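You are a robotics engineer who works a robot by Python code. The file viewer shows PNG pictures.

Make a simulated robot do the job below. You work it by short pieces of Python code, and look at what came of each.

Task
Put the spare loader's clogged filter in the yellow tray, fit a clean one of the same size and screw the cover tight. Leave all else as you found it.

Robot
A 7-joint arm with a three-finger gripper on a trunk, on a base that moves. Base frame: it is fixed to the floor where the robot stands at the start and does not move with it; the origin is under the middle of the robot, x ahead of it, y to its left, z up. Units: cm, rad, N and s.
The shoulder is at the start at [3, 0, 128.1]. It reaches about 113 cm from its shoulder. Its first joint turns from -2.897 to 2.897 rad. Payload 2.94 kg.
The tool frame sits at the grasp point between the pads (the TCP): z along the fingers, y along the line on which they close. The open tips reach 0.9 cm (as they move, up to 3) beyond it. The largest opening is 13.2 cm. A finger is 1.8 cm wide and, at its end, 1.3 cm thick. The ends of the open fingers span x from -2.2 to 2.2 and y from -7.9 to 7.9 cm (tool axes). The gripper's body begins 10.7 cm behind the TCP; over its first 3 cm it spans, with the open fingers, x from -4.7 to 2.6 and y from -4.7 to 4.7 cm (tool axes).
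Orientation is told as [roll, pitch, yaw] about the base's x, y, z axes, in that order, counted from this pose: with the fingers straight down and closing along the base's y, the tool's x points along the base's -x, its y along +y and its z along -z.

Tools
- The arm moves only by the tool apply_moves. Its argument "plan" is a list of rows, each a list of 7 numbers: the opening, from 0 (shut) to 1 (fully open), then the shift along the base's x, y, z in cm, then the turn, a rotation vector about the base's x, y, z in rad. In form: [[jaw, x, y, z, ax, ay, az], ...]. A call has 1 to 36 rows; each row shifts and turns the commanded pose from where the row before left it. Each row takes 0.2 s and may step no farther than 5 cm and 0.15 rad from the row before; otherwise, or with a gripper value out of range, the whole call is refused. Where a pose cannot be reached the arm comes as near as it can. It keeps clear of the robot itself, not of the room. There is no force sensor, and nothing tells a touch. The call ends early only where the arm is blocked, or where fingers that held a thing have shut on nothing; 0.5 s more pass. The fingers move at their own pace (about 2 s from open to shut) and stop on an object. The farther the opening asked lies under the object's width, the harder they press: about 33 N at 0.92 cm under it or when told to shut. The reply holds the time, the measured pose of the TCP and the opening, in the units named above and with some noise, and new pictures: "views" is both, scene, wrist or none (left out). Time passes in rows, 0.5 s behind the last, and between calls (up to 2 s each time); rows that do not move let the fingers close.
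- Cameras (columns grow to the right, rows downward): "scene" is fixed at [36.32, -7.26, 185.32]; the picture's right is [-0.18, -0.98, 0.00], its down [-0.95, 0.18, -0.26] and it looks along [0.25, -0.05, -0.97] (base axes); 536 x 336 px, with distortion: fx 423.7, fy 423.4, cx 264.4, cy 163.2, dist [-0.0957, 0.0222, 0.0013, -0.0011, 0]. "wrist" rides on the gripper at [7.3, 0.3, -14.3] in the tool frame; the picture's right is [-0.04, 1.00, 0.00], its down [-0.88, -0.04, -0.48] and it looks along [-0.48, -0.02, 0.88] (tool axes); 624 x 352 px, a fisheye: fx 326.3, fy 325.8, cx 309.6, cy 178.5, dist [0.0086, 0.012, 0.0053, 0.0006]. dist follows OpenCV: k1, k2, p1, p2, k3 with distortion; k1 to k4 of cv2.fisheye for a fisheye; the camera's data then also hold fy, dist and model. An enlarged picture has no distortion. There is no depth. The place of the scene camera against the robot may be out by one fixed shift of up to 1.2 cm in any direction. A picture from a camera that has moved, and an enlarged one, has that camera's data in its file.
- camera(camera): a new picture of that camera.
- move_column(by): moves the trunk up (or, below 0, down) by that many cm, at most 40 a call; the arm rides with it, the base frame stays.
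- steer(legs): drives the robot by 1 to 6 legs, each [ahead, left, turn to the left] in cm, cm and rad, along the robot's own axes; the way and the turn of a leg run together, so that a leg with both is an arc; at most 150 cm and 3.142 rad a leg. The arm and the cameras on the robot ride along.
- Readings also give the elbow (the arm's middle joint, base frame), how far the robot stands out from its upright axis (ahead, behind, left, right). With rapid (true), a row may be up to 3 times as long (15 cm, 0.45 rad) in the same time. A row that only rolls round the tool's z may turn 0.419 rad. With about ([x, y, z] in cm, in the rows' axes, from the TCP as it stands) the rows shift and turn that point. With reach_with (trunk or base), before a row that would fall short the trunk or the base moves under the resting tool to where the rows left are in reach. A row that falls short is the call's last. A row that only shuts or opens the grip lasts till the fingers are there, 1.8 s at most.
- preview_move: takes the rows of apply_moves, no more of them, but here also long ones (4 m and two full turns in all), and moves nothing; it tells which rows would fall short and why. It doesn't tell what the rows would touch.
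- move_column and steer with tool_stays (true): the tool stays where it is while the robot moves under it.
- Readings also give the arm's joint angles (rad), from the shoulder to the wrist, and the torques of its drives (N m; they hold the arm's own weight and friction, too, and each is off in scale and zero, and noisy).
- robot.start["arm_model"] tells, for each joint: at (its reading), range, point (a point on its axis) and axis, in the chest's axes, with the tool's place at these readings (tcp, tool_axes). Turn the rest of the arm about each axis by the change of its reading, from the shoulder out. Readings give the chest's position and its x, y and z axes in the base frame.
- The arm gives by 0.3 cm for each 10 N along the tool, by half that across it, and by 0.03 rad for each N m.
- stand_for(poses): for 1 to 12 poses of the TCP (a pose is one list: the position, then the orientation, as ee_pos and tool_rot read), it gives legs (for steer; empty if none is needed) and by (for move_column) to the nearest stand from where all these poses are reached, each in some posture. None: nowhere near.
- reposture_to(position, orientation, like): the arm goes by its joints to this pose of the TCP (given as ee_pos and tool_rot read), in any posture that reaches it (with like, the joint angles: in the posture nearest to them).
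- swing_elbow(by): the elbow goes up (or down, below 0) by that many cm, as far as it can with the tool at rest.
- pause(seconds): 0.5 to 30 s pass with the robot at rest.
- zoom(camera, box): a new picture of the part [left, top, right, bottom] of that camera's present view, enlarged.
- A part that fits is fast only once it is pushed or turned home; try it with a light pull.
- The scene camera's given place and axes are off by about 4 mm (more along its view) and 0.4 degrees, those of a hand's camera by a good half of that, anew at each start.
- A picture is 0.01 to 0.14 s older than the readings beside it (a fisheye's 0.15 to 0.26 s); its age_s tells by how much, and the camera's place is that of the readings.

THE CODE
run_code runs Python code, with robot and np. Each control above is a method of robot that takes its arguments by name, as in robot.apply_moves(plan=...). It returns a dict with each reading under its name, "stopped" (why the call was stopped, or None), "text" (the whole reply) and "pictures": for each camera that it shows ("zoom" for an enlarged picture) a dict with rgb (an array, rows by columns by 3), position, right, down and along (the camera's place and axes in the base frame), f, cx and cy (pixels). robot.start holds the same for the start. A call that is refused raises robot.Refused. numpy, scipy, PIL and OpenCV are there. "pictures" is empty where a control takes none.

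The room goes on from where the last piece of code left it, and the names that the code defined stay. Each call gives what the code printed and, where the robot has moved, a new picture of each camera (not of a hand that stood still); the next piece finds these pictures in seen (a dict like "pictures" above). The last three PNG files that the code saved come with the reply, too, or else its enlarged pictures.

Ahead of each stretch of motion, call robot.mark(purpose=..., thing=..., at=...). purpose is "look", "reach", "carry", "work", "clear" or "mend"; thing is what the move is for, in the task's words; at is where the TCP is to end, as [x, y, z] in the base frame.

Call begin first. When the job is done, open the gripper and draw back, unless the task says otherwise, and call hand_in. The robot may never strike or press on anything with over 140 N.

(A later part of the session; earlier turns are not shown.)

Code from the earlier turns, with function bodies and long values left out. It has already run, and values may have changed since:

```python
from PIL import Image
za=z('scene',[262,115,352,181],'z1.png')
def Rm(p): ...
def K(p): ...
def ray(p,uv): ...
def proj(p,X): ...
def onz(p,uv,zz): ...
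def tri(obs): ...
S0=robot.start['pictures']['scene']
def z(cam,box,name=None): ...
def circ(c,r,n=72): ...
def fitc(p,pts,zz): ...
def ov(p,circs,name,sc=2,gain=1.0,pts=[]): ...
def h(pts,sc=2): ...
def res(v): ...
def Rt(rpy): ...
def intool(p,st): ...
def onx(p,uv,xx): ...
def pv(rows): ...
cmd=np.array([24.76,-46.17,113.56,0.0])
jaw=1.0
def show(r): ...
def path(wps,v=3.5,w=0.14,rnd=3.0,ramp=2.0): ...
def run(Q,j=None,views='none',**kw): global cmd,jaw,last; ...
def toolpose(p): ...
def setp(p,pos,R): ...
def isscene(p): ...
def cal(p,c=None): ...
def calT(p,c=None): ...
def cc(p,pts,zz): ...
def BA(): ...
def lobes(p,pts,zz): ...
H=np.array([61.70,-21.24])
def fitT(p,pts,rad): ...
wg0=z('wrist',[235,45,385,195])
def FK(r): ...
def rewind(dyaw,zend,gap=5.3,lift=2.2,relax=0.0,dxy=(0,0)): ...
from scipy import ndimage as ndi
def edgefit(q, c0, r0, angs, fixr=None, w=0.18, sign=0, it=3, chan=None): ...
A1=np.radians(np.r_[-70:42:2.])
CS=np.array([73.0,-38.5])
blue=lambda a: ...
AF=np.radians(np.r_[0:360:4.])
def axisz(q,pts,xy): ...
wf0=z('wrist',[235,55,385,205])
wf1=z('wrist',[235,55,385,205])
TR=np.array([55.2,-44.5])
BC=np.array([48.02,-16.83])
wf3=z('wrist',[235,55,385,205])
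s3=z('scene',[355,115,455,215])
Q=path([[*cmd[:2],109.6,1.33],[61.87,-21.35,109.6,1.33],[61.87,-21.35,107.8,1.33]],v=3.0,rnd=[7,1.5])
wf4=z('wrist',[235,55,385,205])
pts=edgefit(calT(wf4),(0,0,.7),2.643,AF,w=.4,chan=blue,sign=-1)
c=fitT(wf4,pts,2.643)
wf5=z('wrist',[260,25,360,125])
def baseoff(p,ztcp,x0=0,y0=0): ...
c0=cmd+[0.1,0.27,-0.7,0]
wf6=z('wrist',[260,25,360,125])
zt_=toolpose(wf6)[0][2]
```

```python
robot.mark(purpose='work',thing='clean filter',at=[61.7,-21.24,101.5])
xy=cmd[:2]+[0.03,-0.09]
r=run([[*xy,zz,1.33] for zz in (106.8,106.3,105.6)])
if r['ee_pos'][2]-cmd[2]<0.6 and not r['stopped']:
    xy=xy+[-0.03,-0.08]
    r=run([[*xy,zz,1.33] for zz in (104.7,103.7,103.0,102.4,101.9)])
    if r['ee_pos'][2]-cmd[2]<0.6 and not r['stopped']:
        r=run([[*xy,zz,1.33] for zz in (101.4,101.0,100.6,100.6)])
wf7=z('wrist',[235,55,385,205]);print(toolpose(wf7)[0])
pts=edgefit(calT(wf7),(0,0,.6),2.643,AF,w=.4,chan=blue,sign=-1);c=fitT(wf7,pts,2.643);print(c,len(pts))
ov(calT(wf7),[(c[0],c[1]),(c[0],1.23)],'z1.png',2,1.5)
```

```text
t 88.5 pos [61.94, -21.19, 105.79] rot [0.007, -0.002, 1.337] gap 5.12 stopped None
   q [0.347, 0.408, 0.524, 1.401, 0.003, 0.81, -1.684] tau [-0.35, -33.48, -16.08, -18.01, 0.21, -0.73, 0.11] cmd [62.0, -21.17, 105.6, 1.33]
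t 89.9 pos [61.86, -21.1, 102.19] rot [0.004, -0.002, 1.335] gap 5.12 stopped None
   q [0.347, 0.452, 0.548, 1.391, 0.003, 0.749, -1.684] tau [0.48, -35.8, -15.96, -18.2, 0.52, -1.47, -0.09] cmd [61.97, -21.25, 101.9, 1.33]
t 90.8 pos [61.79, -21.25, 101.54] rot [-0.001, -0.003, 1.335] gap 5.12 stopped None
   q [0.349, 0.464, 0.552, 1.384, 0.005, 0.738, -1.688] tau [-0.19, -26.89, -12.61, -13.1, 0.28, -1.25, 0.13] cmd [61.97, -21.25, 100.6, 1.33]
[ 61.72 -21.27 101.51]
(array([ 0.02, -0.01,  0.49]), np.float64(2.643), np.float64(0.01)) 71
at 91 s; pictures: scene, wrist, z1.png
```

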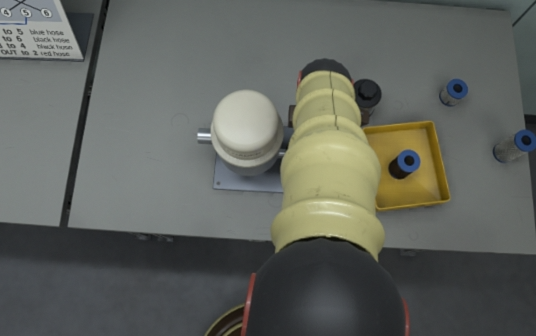

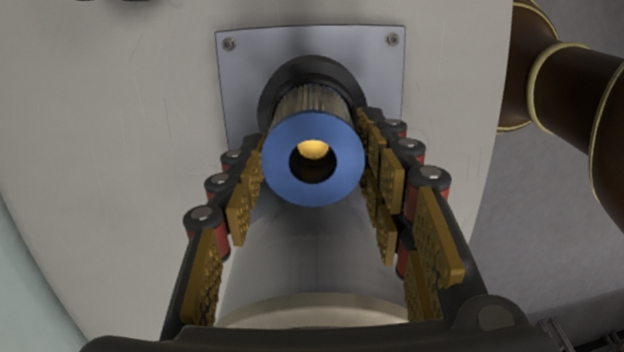

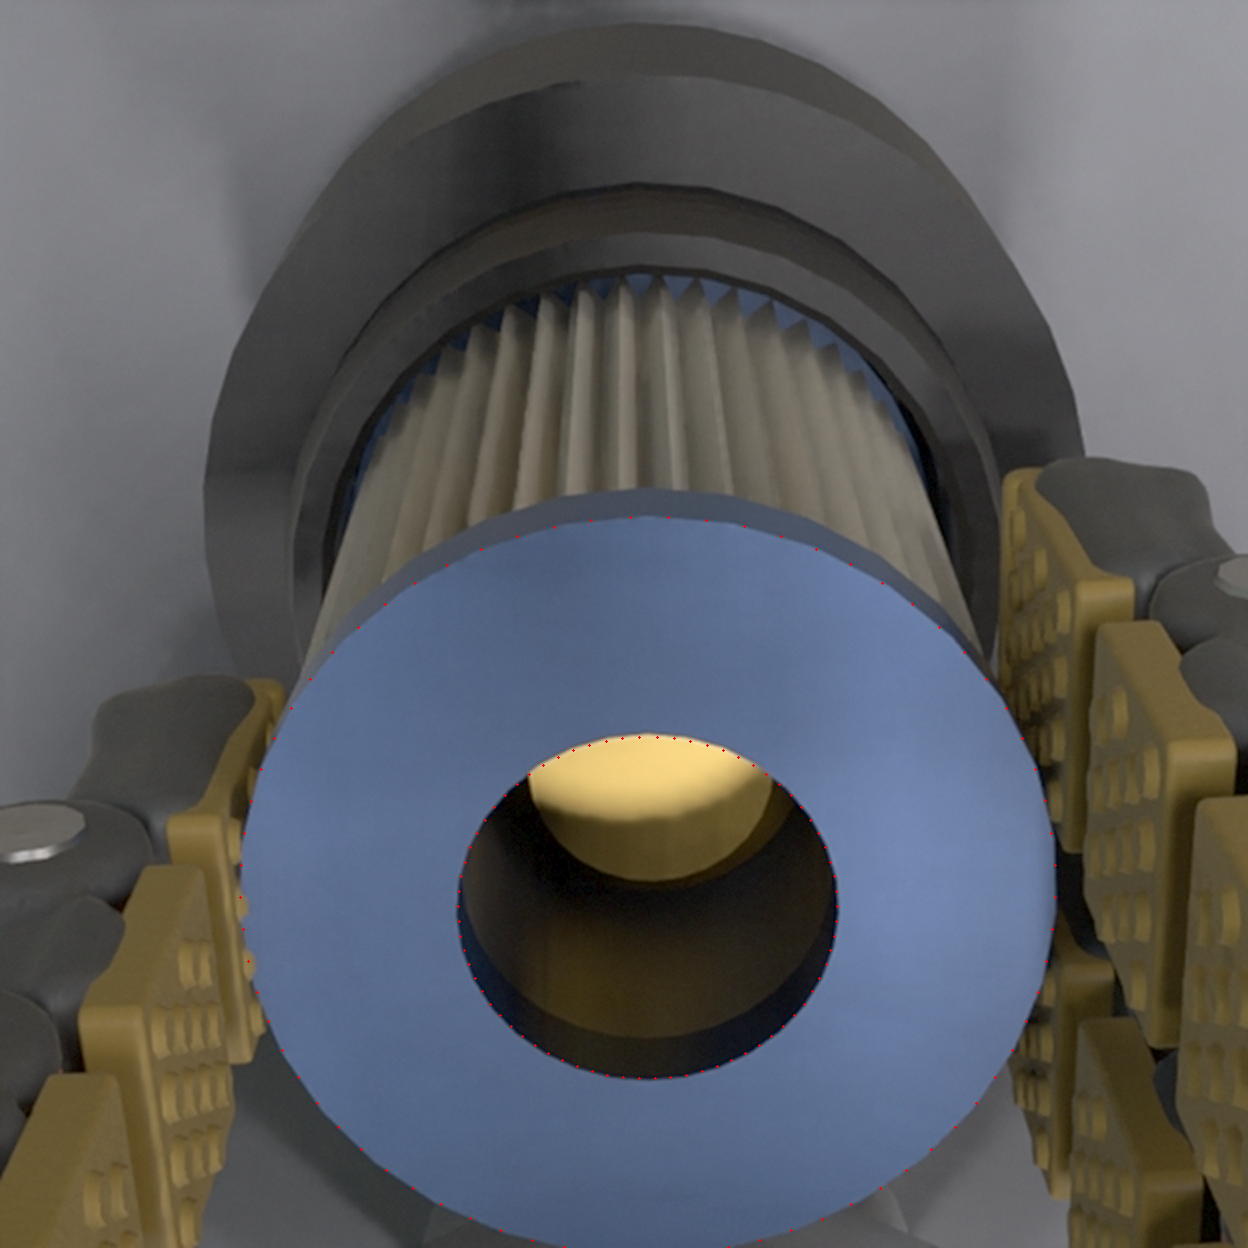

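```python
for p,zt_ in ((wf0,101.65),(wf7,101.52)):
    q=calT(p);pts=edgefit(q,(0,-.05,zt_-93.0),4.085,np.radians(np.r_[-115:-45:2.,46:70:2.,-40:41:4]),w=.2)
    b=fitT(p,pts,4.09);f=fitT(p,edgefit(q,(0,0,.6),2.643,AF,w=.4,chan=blue,sign=-1),2.643);print('filter top above base',b[0][2]-f[0][2])
robot.mark(purpose='clear',thing='clean filter',at=[61.7,-21.24,106.5])
c0=cmd+[-.08,-.05,0.6,0]
r=run([c0,c0],[jaw,6.6/13.2])
robot.mark(purpose='reach',thing='filter cover',at=[72.8,-38.55,98.55])
CC=CS+[0.02,0.03]
Q=path([[*cmd[:2],106.6,1.33],[*CC,105.5,1.33],[*CC,98.25,1.33]],v=3.0,rnd=[1.5,3.5])
r=run(np.vstack([Q,Q[-1]]))
wc0=z('wrist',[235,55,385,205]);print(toolpose(wc0)[0])
c=fitT(wc0,edgefit(calT(wc0),(0,0,3.4),3.41,A1,w=.13),3.41);print(c)
ov(calT(wc0),[(c[0],3.41),(c[0]-[0,0,2.55],1.9)],'z1.png',2,1.8)
sa3=z('scene',[262,118,352,178]);ov(cal(sa3),[((*H,101.03),2.643),((*H,101.03),1.23)],'z2.png',2,1.4)
```

```text
filter top above base 8.000871609840221
filter top above base 8.003120485355945
t 91.9 pos [61.81, -21.26, 101.55] rot [0.001, -0.003, 1.335] gap 6.57 stopped None
   q [0.349, 0.459, 0.553, 1.389, 0.005, 0.737, -1.689] tau [0.17, -33.17, -15.73, -16.58, 0.03, -0.29, 0.07] cmd [61.89, -21.3, 101.2, 1.33]
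t 95.0 pos [72.88, -38.48, 98.5] rot [0.001, -0.003, 1.335] gap 6.57 stopped None
   q [0.506, 0.984, 0.295, 0.817, 0.003, 1.044, -1.843] tau [0.32, -46.71, -17.04, -19.13, 0.06, -0.4, 0.05] cmd [73.02, -38.47, 98.25, 1.33]
[ 73.   -38.63  98.46]
(array([0.1 , 0.03, 3.24]), np.float64(3.41), np.float64(0.01))
at 95 s; pictures: scene, wrist, z1.png, z2.png
```

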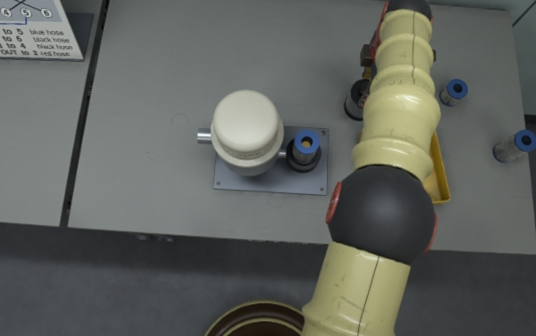

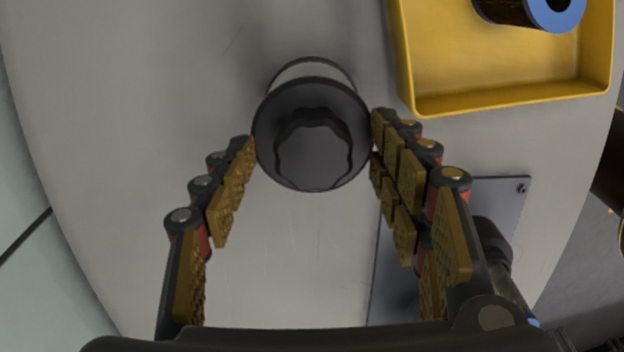

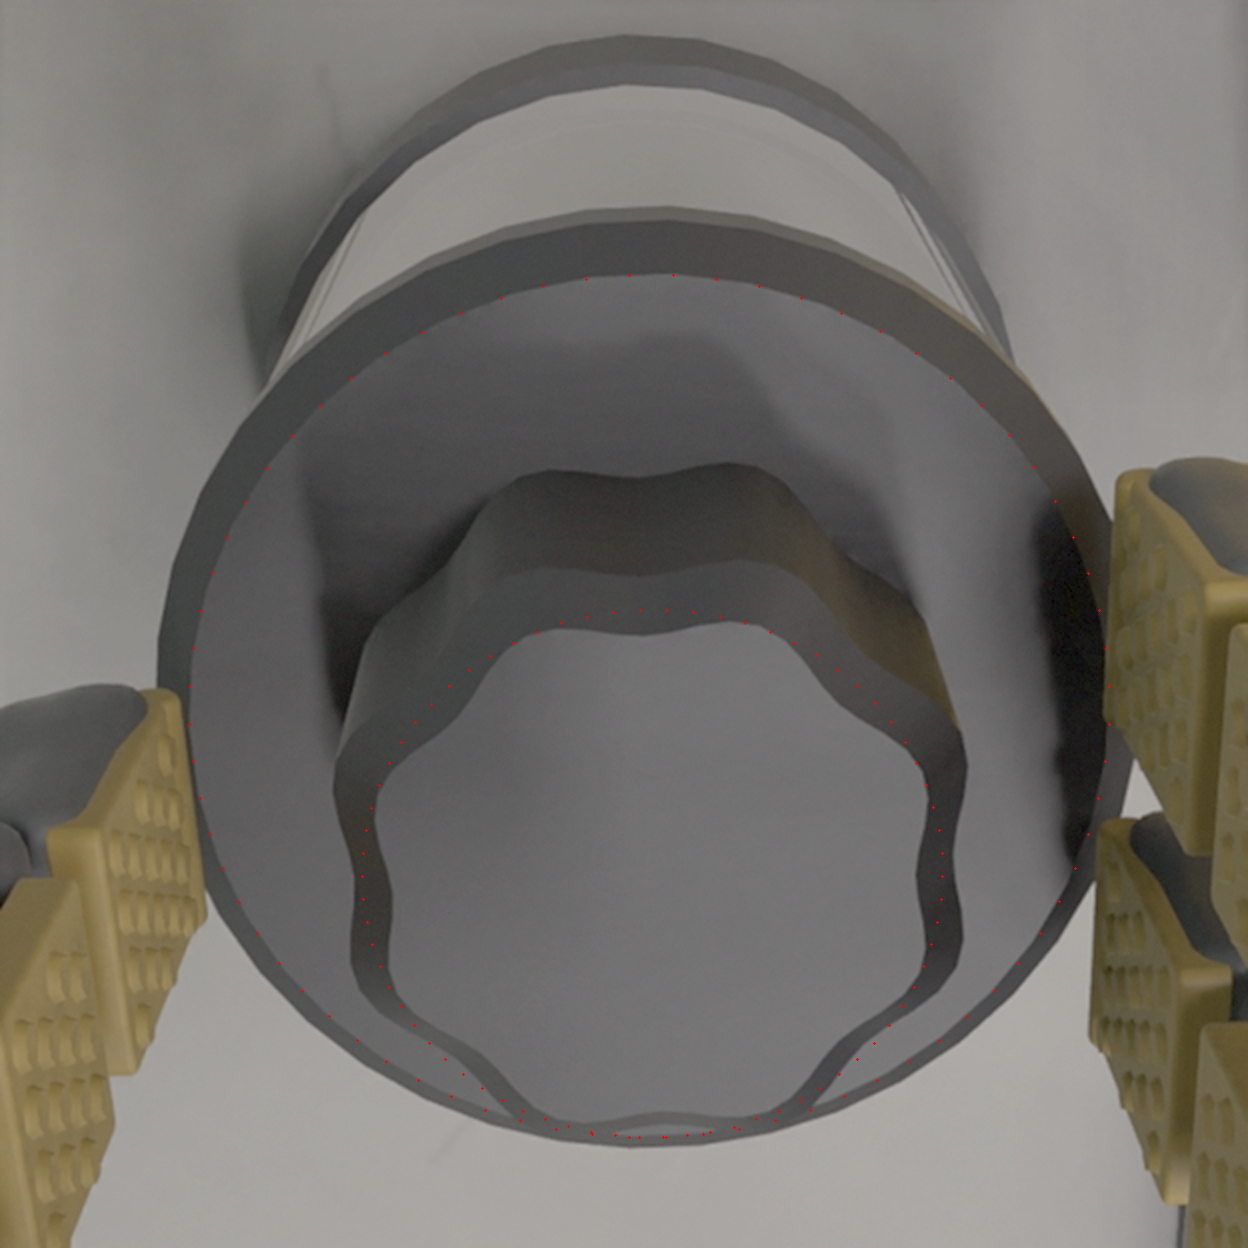

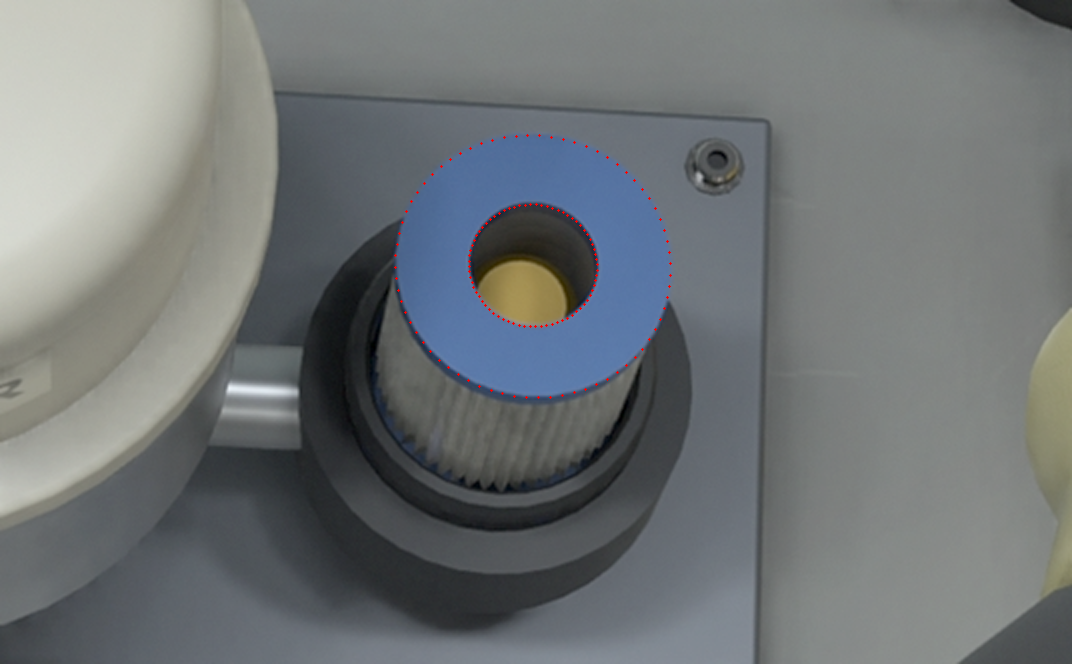

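```python
c0=cmd+[-0.07,-0.07,0.1,0]
r=run([c0,c0],[jaw,0.0])
robot.mark(purpose='carry',thing='filter cover',at=[61.7,-21.24,106.8])
HC=np.array([61.88,-21.33])
Q=path([[*cmd[:2],115.0,1.33],[*HC,117.0,2.6],[*HC,108.0,2.6]],v=3.0,rnd=[6,2.0],w=.145)
print(Q[-9:])
r=run(np.vstack([Q,Q[-1]]))
wc1=z('wrist',[235,25,385,175]);print(toolpose(wc1)[0])
c=fitT(wc1,edgefit(calT(wc1),(0,0,3.4),3.41,A1,w=.13),3.41);print(c)
wc2=z('wrist',[260,25,360,125]);zt_=cmd[2]+.28
ov(calT(wc2),[((0,0,zt_-93),4.085),((0,0,c[0][2]+9.15),3.78)],'z2.png',2,1.8)
```

```text
t 96.8 pos [73.0, -38.53, 98.57] rot [0.001, 0.002, 1.335] gap 3.98 stopped None
   q [0.504, 0.979, 0.297, 0.82, 0.0, 1.04, -1.84] tau [0.96, -45.36, -17.27, -18.2, -0.02, -0.2, 0.04] cmd [72.95, -38.54, 98.35, 1.33]
[[ 67.38 -29.88 116.01   1.97]
 [ 66.11 -27.91 116.23   2.11]
 [ 64.85 -25.95 116.46   2.26]
 [ 63.59 -23.99 116.69   2.4 ]
 [ 62.32 -22.02 116.66   2.55]
 [ 61.88 -21.33 114.     2.6 ]
 [ 61.88 -21.33 111.     2.6 ]
 [ 61.88 -21.33 109.     2.6 ]
 [ 61.88 -21.33 108.     2.6 ]]
t 100.9 pos [61.66, -21.24, 108.28] rot [-0.003, 0.0, 2.603] gap 3.98 stopped None
   q [0.351, 0.374, 0.508, 1.417, 0.007, 0.836, -2.958] tau [0.25, -34.43, -16.44, -17.82, 0.03, -0.35, 0.06] cmd [61.88, -21.33, 108.0, 2.6]
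[ 61.57 -21.4  108.37]
(array([ 0.1 , -0.02,  3.37]), np.float64(3.41), np.float64(0.01))
at 101 s; pictures: scene, wrist, z2.png
```

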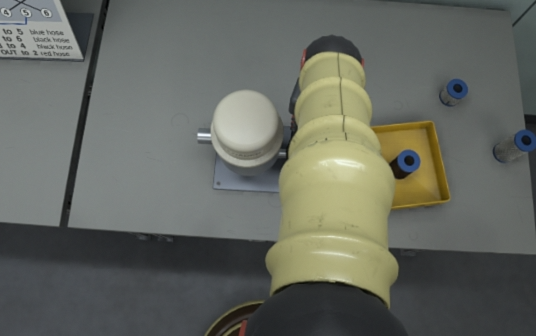

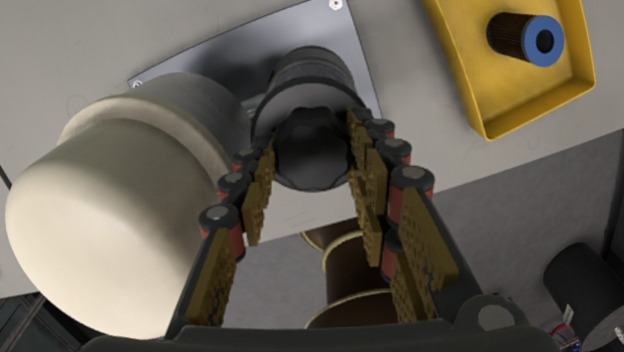

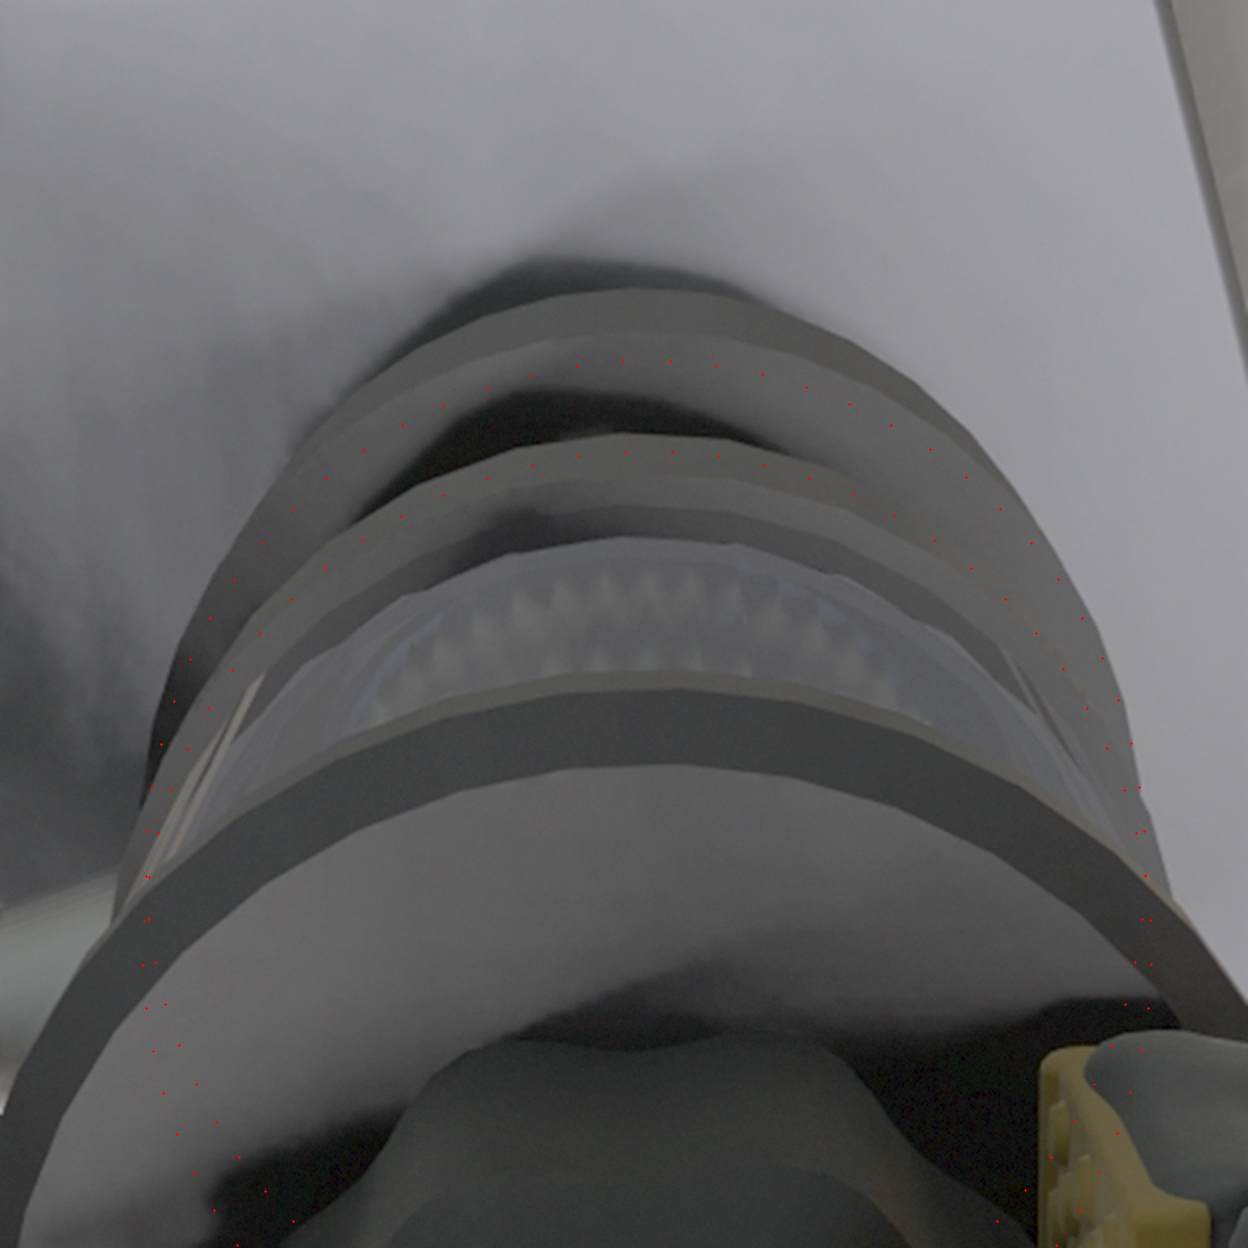

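```python
xy=cmd[:2]+[0.07,-0.02]
r=run([[*xy,zz,2.6] for zz in (107.5,106.9,106.4,106.05,106.05)])
wc3=z('wrist',[235,25,385,175]);print(toolpose(wc3)[0])
c=fitT(wc3,edgefit(calT(wc3),(0,0,3.4),3.41,A1,w=.13),3.41);print(c,'disk',r['ee_pos'][2]-c[0][2])
ov(wc3,[],'z2.png',1,1.8)
```

```text
t 101.9 pos [61.66, -21.19, 106.76] rot [-0.002, 0.0, 2.603] gap 3.98 stopped None
   q [0.349, 0.398, 0.517, 1.408, 0.005, 0.815, -2.955] tau [0.22, -29.01, -14.75, -16.77, -0.24, -2.19, 0.07] cmd [61.95, -21.35, 106.05, 2.6]
[ 61.66 -21.26 106.73]
(array([ 0.08, -0.02,  3.38]), np.float64(3.41), np.float64(0.01)) disk 103.38235795141665
at 102 s; pictures: scene, wrist, z2.png
```

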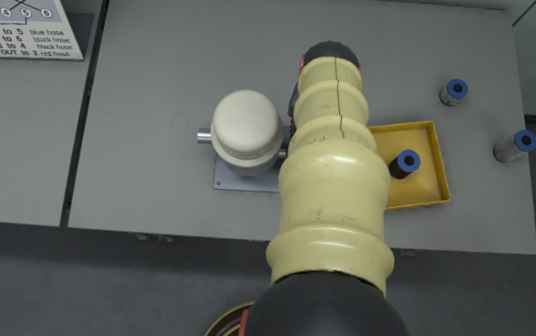

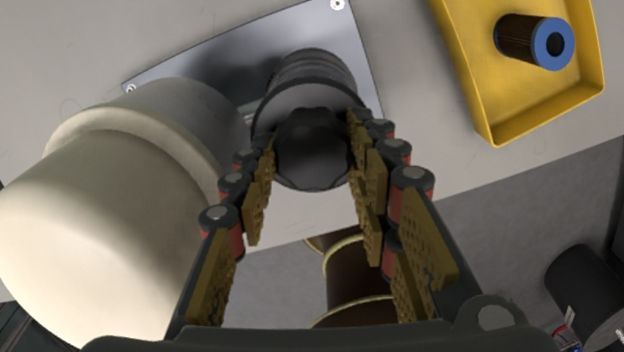

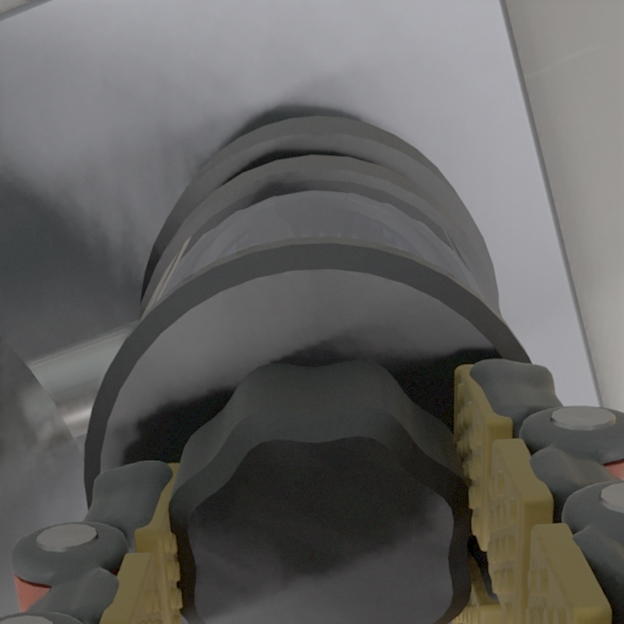

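```python
def tx(y): return np.array([-np.cos(y),-np.sin(y)])
def turn(dy,dz,ctr,ex=0.0,w=.147,ramp=2):
    Q=path([cmd+[0,0,dz,dy]],w=w,ramp=ramp);c0=cmd[:2]+ex*tx(cmd[3])
    for i,q in enumerate(Q):
        f=min(1,(i+1)/8);q[:2]=c0*(1-f)+np.array(ctr)*f-ex*tx(q[3])
    return Q
def coverz(name='z2.png'):
    p=z('wrist',[235,25,385,175]);c=fitT(p,edgefit(calT(p),(0,0,3.4),3.41,A1,w=.15),3.41)
    print('cover in tool',c[0],'disk z',round(last['ee_pos'][2]-c[0][2],2),round(toolpose(p)[0][2]-c[0][2],2));ov(p,[],name,1,1.8);return p,c[0]
robot.mark(purpose='work',thing='filter cover',at=[61.7,-21.24,106.4])
CTR=np.array([61.88,-21.34])
Q=turn(-5.5,-0.25,CTR,0.08,w=.149);print(len(Q))
r=run(Q)
p,c=coverz()
```

```text
39
t 109.6 pos [61.61, -21.23, 106.44] rot [-0.002, -0.001, -2.599] gap 3.98 stopped None
   q [0.351, 0.403, 0.52, 1.403, 0.002, 0.813, 2.246] tau [-0.13, -28.54, -12.83, -14.02, 0.47, -1.11, 0.03] cmd [61.811, -21.381, 105.814, -2.603]
t 110.4 pos [61.59, -21.2, 106.42] rot [-0.001, -0.002, -2.893] gap 3.98 stopped None
   q [0.349, 0.401, 0.522, 1.405, 0.002, 0.813, 2.543] tau [0.21, -28.59, -13.33, -15.19, 0.35, -1.05, -0.02] cmd [61.802, -21.359, 105.8, -2.9]
cover in tool [ 0.08 -0.02  3.41] disk z 103.01 102.93
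at 110 s; pictures: scene, wrist, z2.png
```

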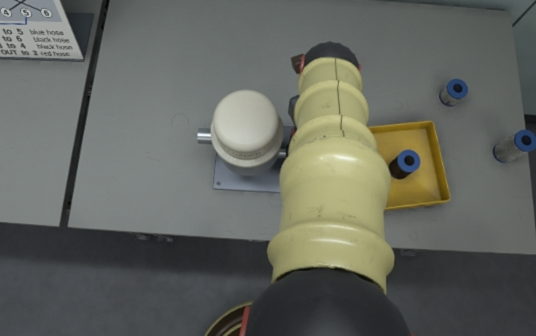

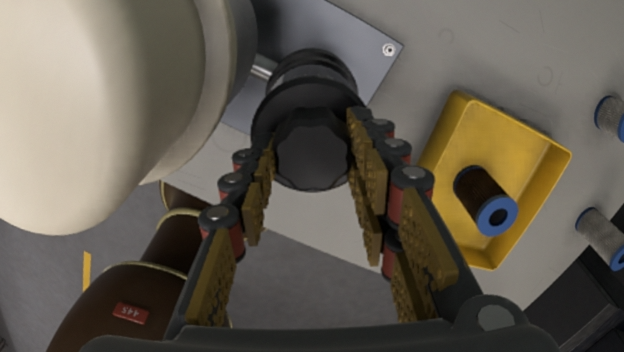

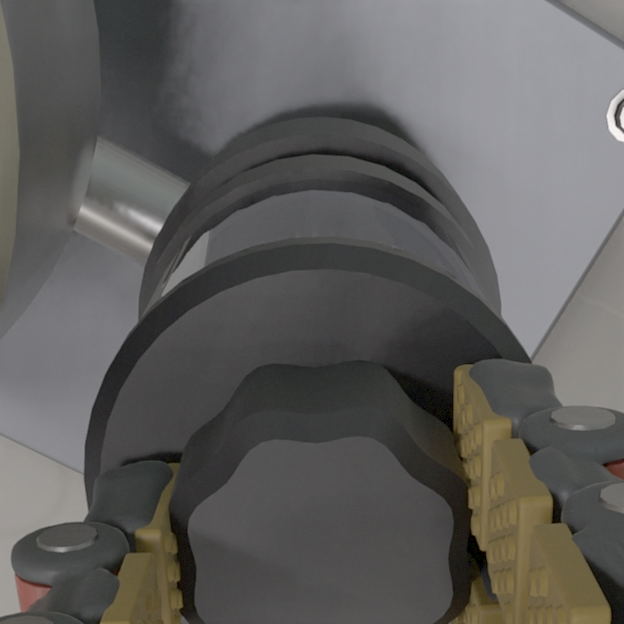

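```python
def stroke(dy,w=.24):
    s=np.sign(dy);dz=0.4*dy/(2*np.pi);c=cmd.copy();Q=[c.copy()]
    c=c+[0,0,dz/2,s*.1];Q.append(c)
    n=int(np.ceil((abs(dy)-.2)/w))
    for i in range(n): c=c+[0,0,0,s*(abs(dy)-.2)/n];Q.append(c)
    Q.append(c+[0,0,dz/2,s*.1]);return np.array(Q)
robot.mark(purpose='reach',thing='filter cover',at=[61.7,-21.24,106.4])
Q,J=rewind(1.75*np.pi,106.1,relax=np.array([0.07,0.0,.3,0]))
r=run(Q,J)
robot.mark(purpose='work',thing='filter cover',at=[61.7,-21.24,106.05])
r=run(stroke(-1.75*np.pi),0.0)
p,c=coverz()
```

```text
t 115.5 pos [61.74, -21.2, 106.37] rot [0.0, 0.0, 2.601] gap 5.31 stopped None
   q [0.349, 0.394, 0.525, 1.408, 0.003, 0.808, -2.953] tau [0.62, -33.79, -15.61, -16.39, 0.18, -0.6, -0.05] cmd [61.872, -21.359, 106.1, 2.598]
t 121.7 pos [61.83, -21.1, 105.95] rot [-0.003, -0.001, -2.898] gap 3.97 stopped None
   q [0.349, 0.4, 0.529, 1.407, 0.002, 0.805, 2.546] tau [0.77, -33.13, -14.78, -14.98, 0.1, 0.54, 0.05] cmd [61.872, -21.359, 105.75, -2.9]
cover in tool [-0.03 -0.02  3.33] disk z 102.62 102.59
at 122 s; pictures: scene, wrist, z2.png
```

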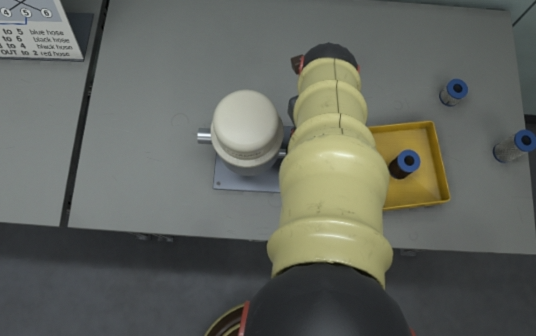

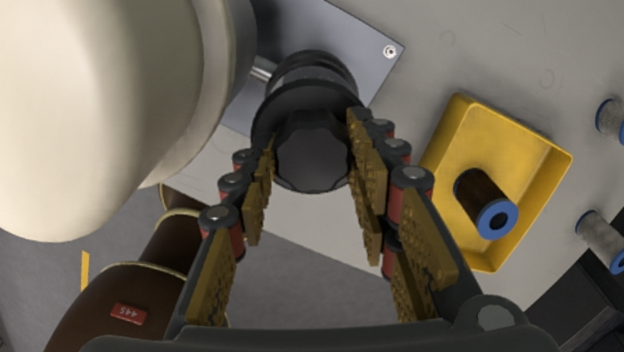

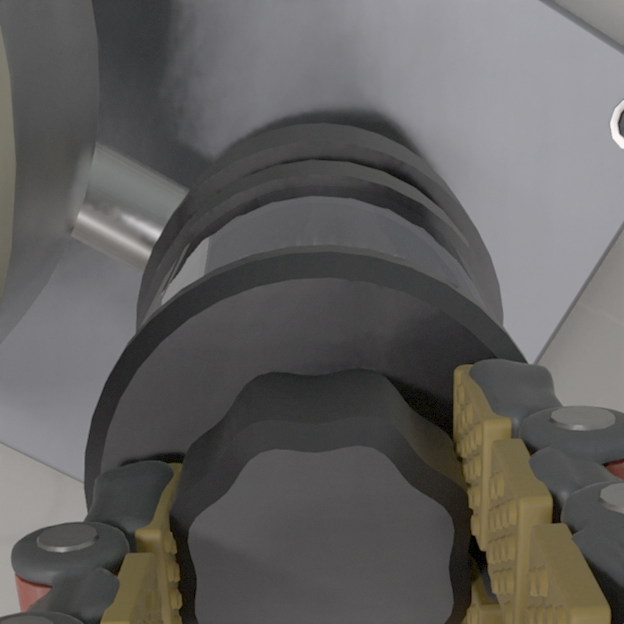

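```python
robot.mark(purpose='reach',thing='filter cover',at=[61.7,-21.24,106.05])
Q,J=rewind(1.75*np.pi,105.78,dxy=(-.02,0))
r=run(Q,J)
robot.mark(purpose='work',thing='filter cover',at=[61.7,-21.24,105.7])
r=run(stroke(-1.75*np.pi),0.0)
p,c=coverz()
```

```text
t 127.4 pos [61.73, -21.35, 105.92] rot [0.0, 0.0, 2.599] gap 5.27 stopped None
   q [0.349, 0.403, 0.529, 1.4, 0.002, 0.806, -2.95] tau [0.37, -34.35, -15.76, -17.06, 0.15, -0.56, 0.0] cmd [61.852, -21.359, 105.78, 2.598]
t 133.8 pos [61.84, -21.17, 105.59] rot [0.0, -0.004, -2.902] gap 3.97 stopped None
   q [0.349, 0.405, 0.532, 1.401, 0.0, 0.801, 2.553] tau [1.73, -33.75, -15.43, -16.93, -0.55, 0.12, 0.07] cmd [61.852, -21.359, 105.43, -2.9]
cover in tool [-0.12 -0.02  3.34] disk z 102.25 102.26
at 134 s; pictures: scene, wrist, z2.png
```

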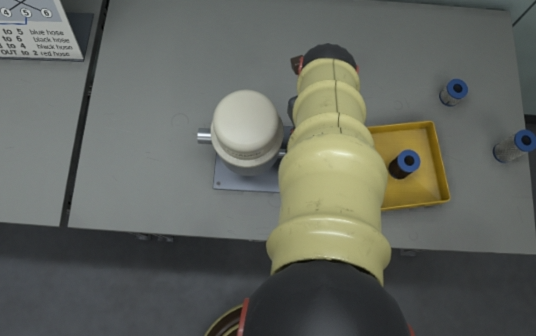

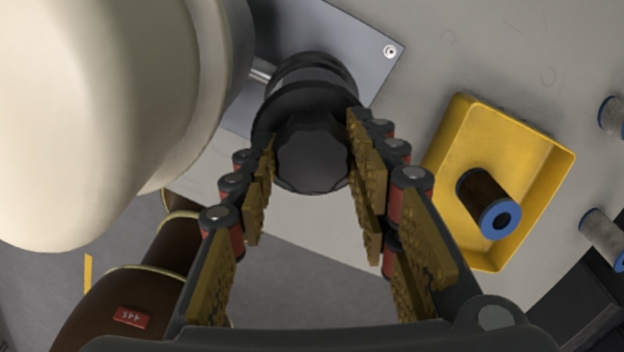

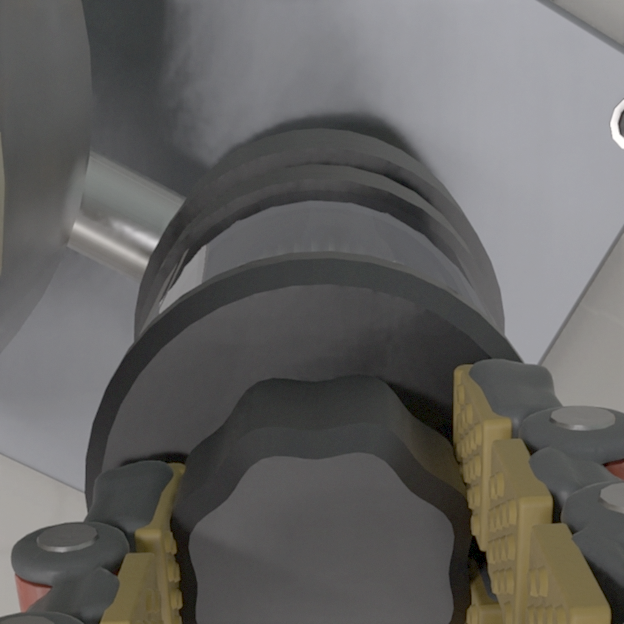

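```python
robot.mark(purpose='reach',thing='filter cover',at=[61.7,-21.24,105.6])
Q,J=rewind(1.25*np.pi,105.38,dxy=(.0,0.02))
r=run(Q,J)
robot.mark(purpose='work',thing='filter cover',at=[61.7,-21.24,105.5])
r=run(stroke(-1.9,w=.2),0.0)
def knobang(p,c):
    q=calT(p);g=ndi.gaussian_filter(p['rgb'].astype(float).mean(2),1.0);best=[]
    A=np.radians(np.arange(-80,80,1.))
    for ph in np.arange(-22,23,.5):
        sc=0
        for dz,r0,am in ((0,2.0,.1),(-2.55,1.81,.095)):
            s_=[]
            for dr in np.arange(-.08,.09,.02):
                rr=r0+dr-am*np.cos(8*(A-np.radians(ph)))
                v=[ndi.map_coordinates(g,proj(q,c+np.c_[(rr+e)*np.cos(A),(rr+e)*np.sin(A),0*A+dz])[:,::-1].T,order=1) for e in (-.025,.025)]
                s_.append(np.abs(v[0]-v[1]).mean())
            sc+=max(s_)
        best.append((sc,ph))
    return max(best)[1]
p,c=coverz();print('knob angle',knobang(p,c))
```

```text
t 137.9 pos [61.66, -21.26, 105.49] rot [0.005, -0.005, 1.03] gap 5.26 stopped None
   q [0.351, 0.405, 0.534, 1.401, 0.007, 0.799, -1.388] tau [1.03, -34.17, -15.48, -16.12, 0.26, -0.45, -0.05] cmd [61.852, -21.339, 105.38, 1.027]
t 141.7 pos [61.73, -21.16, 105.49] rot [0.003, 0.002, -0.873] gap 3.95 stopped None
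   q [0.349, 0.403, 0.536, 1.403, 0.007, 0.792, 0.518] tau [1.25, -34.89, -16.59, -19.12, -0.21, -0.99, 0.05] cmd [61.852, -21.339, 105.259, -0.873]
cover in tool [-0.14 -0.02  3.26] disk z 102.23 102.17
knob angle 1.5
at 142 s; pictures: scene, wrist, z2.png
```

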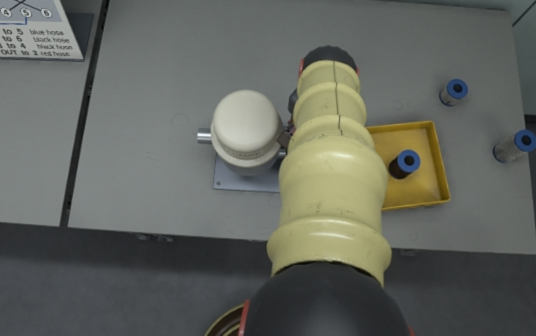

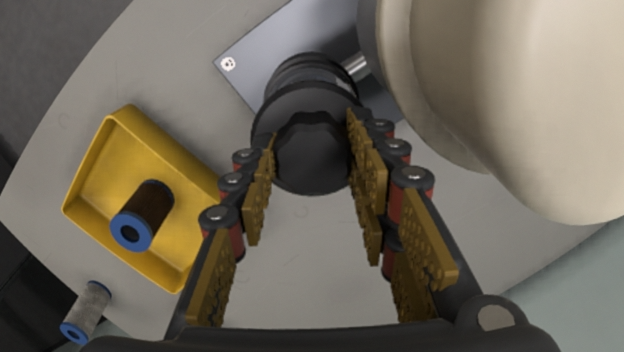

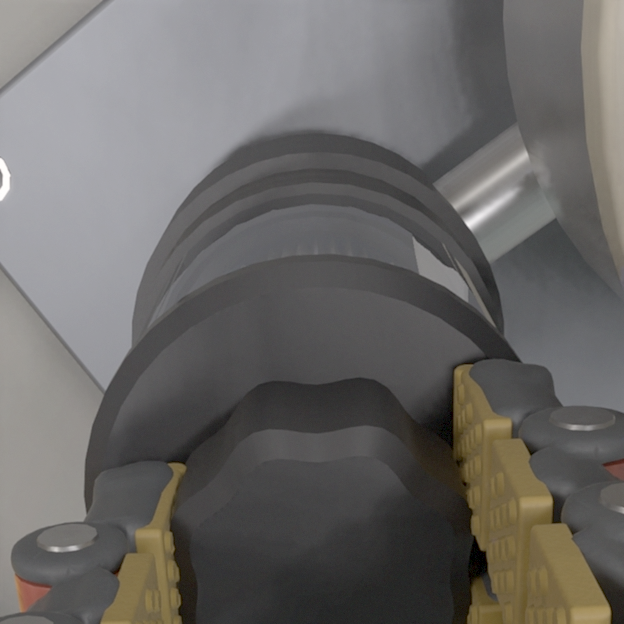

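```python
for i in range(4):
    r=run([cmd+[0,0,-.01*k,-.13*k] for k in (1,2,3,4)][:4 if i==0 else 3])
    p,c=coverz();ka=knobang(p,c);lag=r['tool_rot'][2]-cmd[3]
    print('knob',ka,'lag',round(lag,3),'tau7',r['joint torques'][6])
    if r['stopped'] or abs(r['joint torques'][6])>0.4 or abs(ka-1.5)>4: break
```

```text
t 142.9 pos [61.8, -21.25, 105.51] rot [0.004, 0.001, -1.359] gap 3.95 stopped None
   q [0.351, 0.405, 0.536, 1.403, 0.007, 0.792, 1.002] tau [3.61, -34.79, -16.16, -18.36, 0.53, -0.93, 1.49] cmd [61.852, -21.339, 105.219, -1.393]
cover in tool [-0.12 -0.03  3.23] disk z 102.28 102.12
knob -1.0 lag 0.034 tau7 1.49
at 143 s; pictures: scene, wrist, z2.png
```

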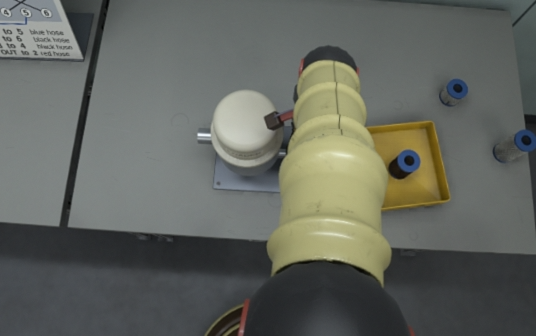

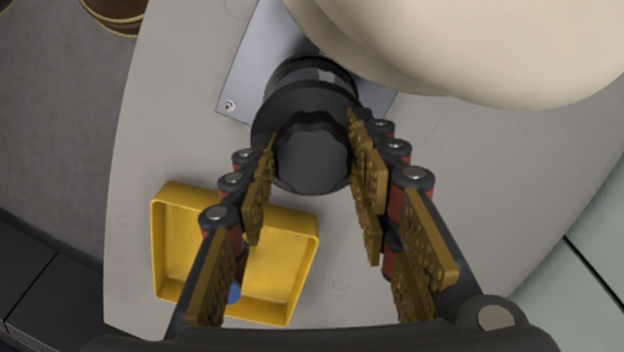

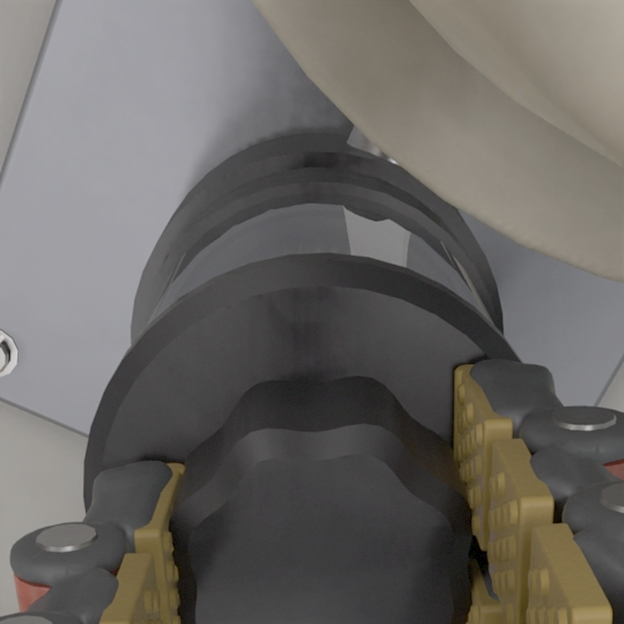

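```python
y_before=last['tool_rot'][2]
r=run([cmd+[0,0,0,-.08]]*2)
p,c=coverz();ka2=knobang(p,c);print('knob',ka2,'hand turned',np.degrees(r['tool_rot'][2]-y_before))
```

```text
t 143.5 pos [61.79, -21.3, 105.51] rot [0.0, 0.003, -1.433] gap 4.08 stopped None
   q [0.351, 0.403, 0.536, 1.403, 0.007, 0.792, 1.079] tau [3.25, -33.41, -15.82, -17.14, 1.04, 0.32, 1.65] cmd [61.852, -21.339, 105.219, -1.473]
cover in tool [-0.04 -0.01  3.26] disk z 102.25 102.08
knob -4.0 hand turned -4.239887683968096
at 144 s; pictures: scene, wrist, z2.png
```

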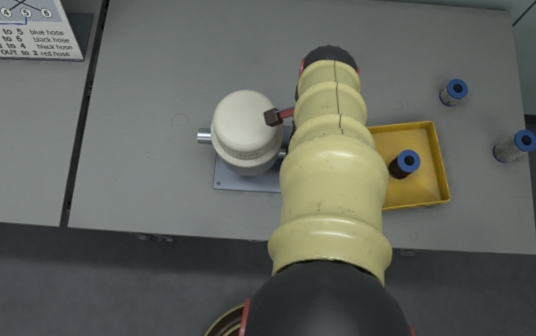

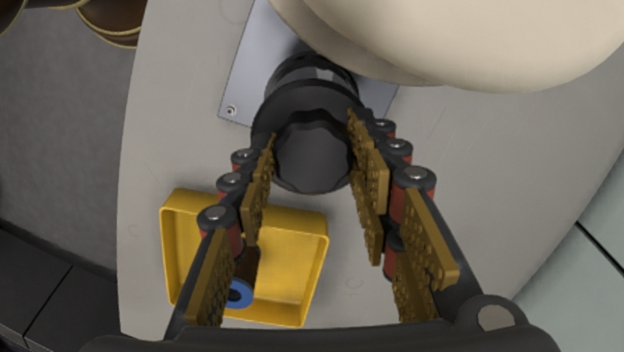

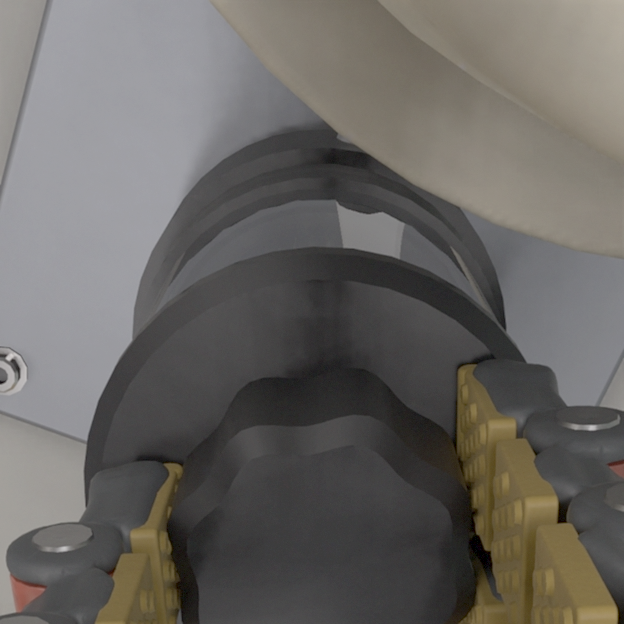

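```python
for pp,zt_ in ((wg0,105.5),(p,105.45)):
    q=calT(pp);b=fitT(pp,edgefit(q,(0,-.03,zt_-93.0),4.085,np.radians(np.r_[-88:-50:1.,50:88:1.,-40:41:3]),w=.12),4.09)
    f=fitT(pp,edgefit(q,(0,0,3.3),3.41,A1,w=.15),3.41);print('cover top above base',b[0][2]-f[0][2])
robot.mark(purpose='clear',thing='filter cover',at=[30,-42,116])
r=run([cmd.copy()],6.5/13.2)
Q=path([[*cmd[:2],113,cmd[3]],[30,-42,116,cmd[3]]],v=3.5,rnd=3)
r=run(Q,[6.5/13.2 if q[0]>57 else 1.0 for q in Q])
e1=z('scene',[262,115,352,181]);e2=z('scene',[335,60,536,225])
Image.fromarray(np.hstack([za['rgb'],e1['rgb']])).save('z1.png');ov(e2,[],'z2.png',2,1.2)
S1=robot.camera(camera='scene')['pictures']['scene']
Image.fromarray(np.clip(3*np.abs(S1['rgb'].astype(int)-S0['rgb']),0,255).astype(np.uint8)).save('z3.png')
```

```text
cover top above base 9.124011762520176
cover top above base 9.134446908156573
t 144.5 pos [61.77, -21.14, 105.41] rot [0.001, 0.004, -1.469] gap 6.5 stopped None
   q [0.353, 0.405, 0.534, 1.403, 0.007, 0.796, 1.112] tau [0.19, -33.58, -15.63, -17.37, 0.11, -0.53, 0.09] cmd [61.852, -21.339, 105.219, -1.473]
t 148.0 pos [30.03, -42.01, 116.31] rot [0.005, -0.002, -1.471] gap 13.17 stopped None
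   q [1.004, 0.012, 0.545, 1.731, 0.003, 0.848, 0.466] tau [0.51, -23.03, -13.54, -18.02, 0.39, -0.55, 0.03] cmd [30.0, -42.0, 116.0, -1.473]
at 148 s; pictures: scene, wrist, z1.png, z2.png, z3.png
```

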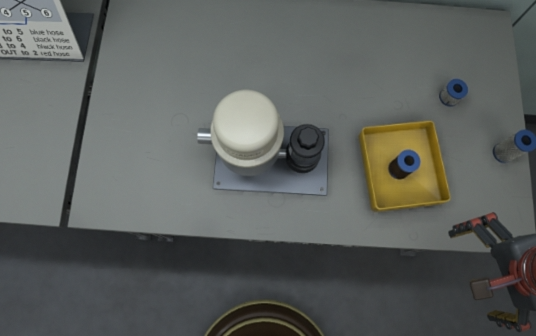

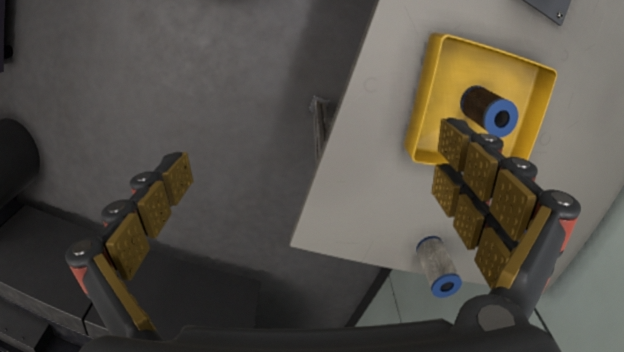

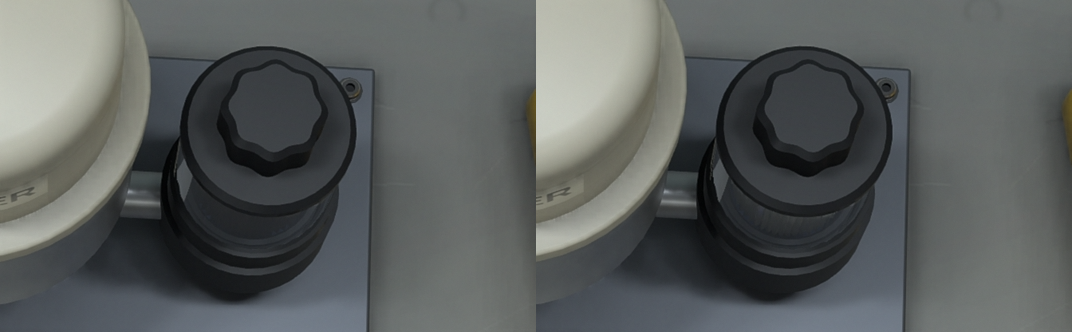

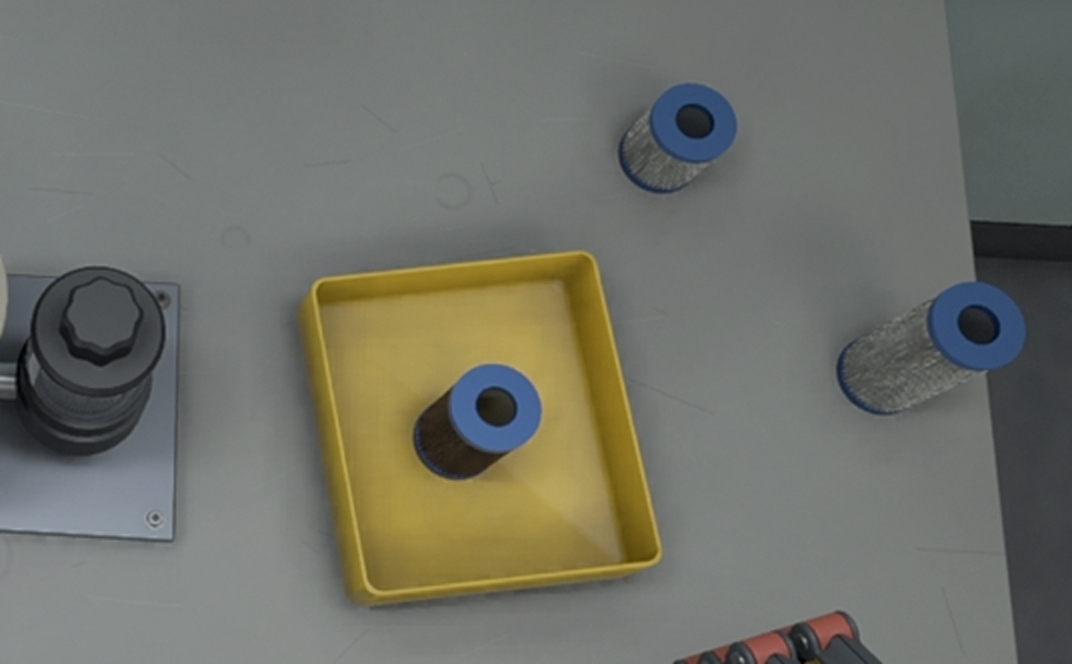

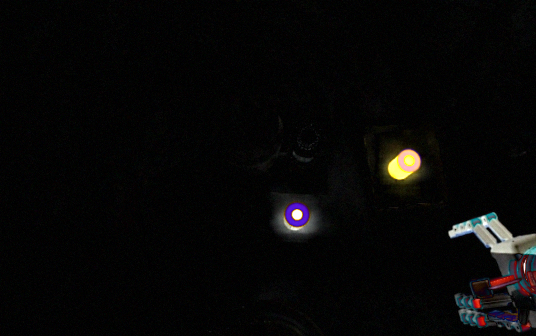

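Request:
hand_in()

```text
Handed in.
```

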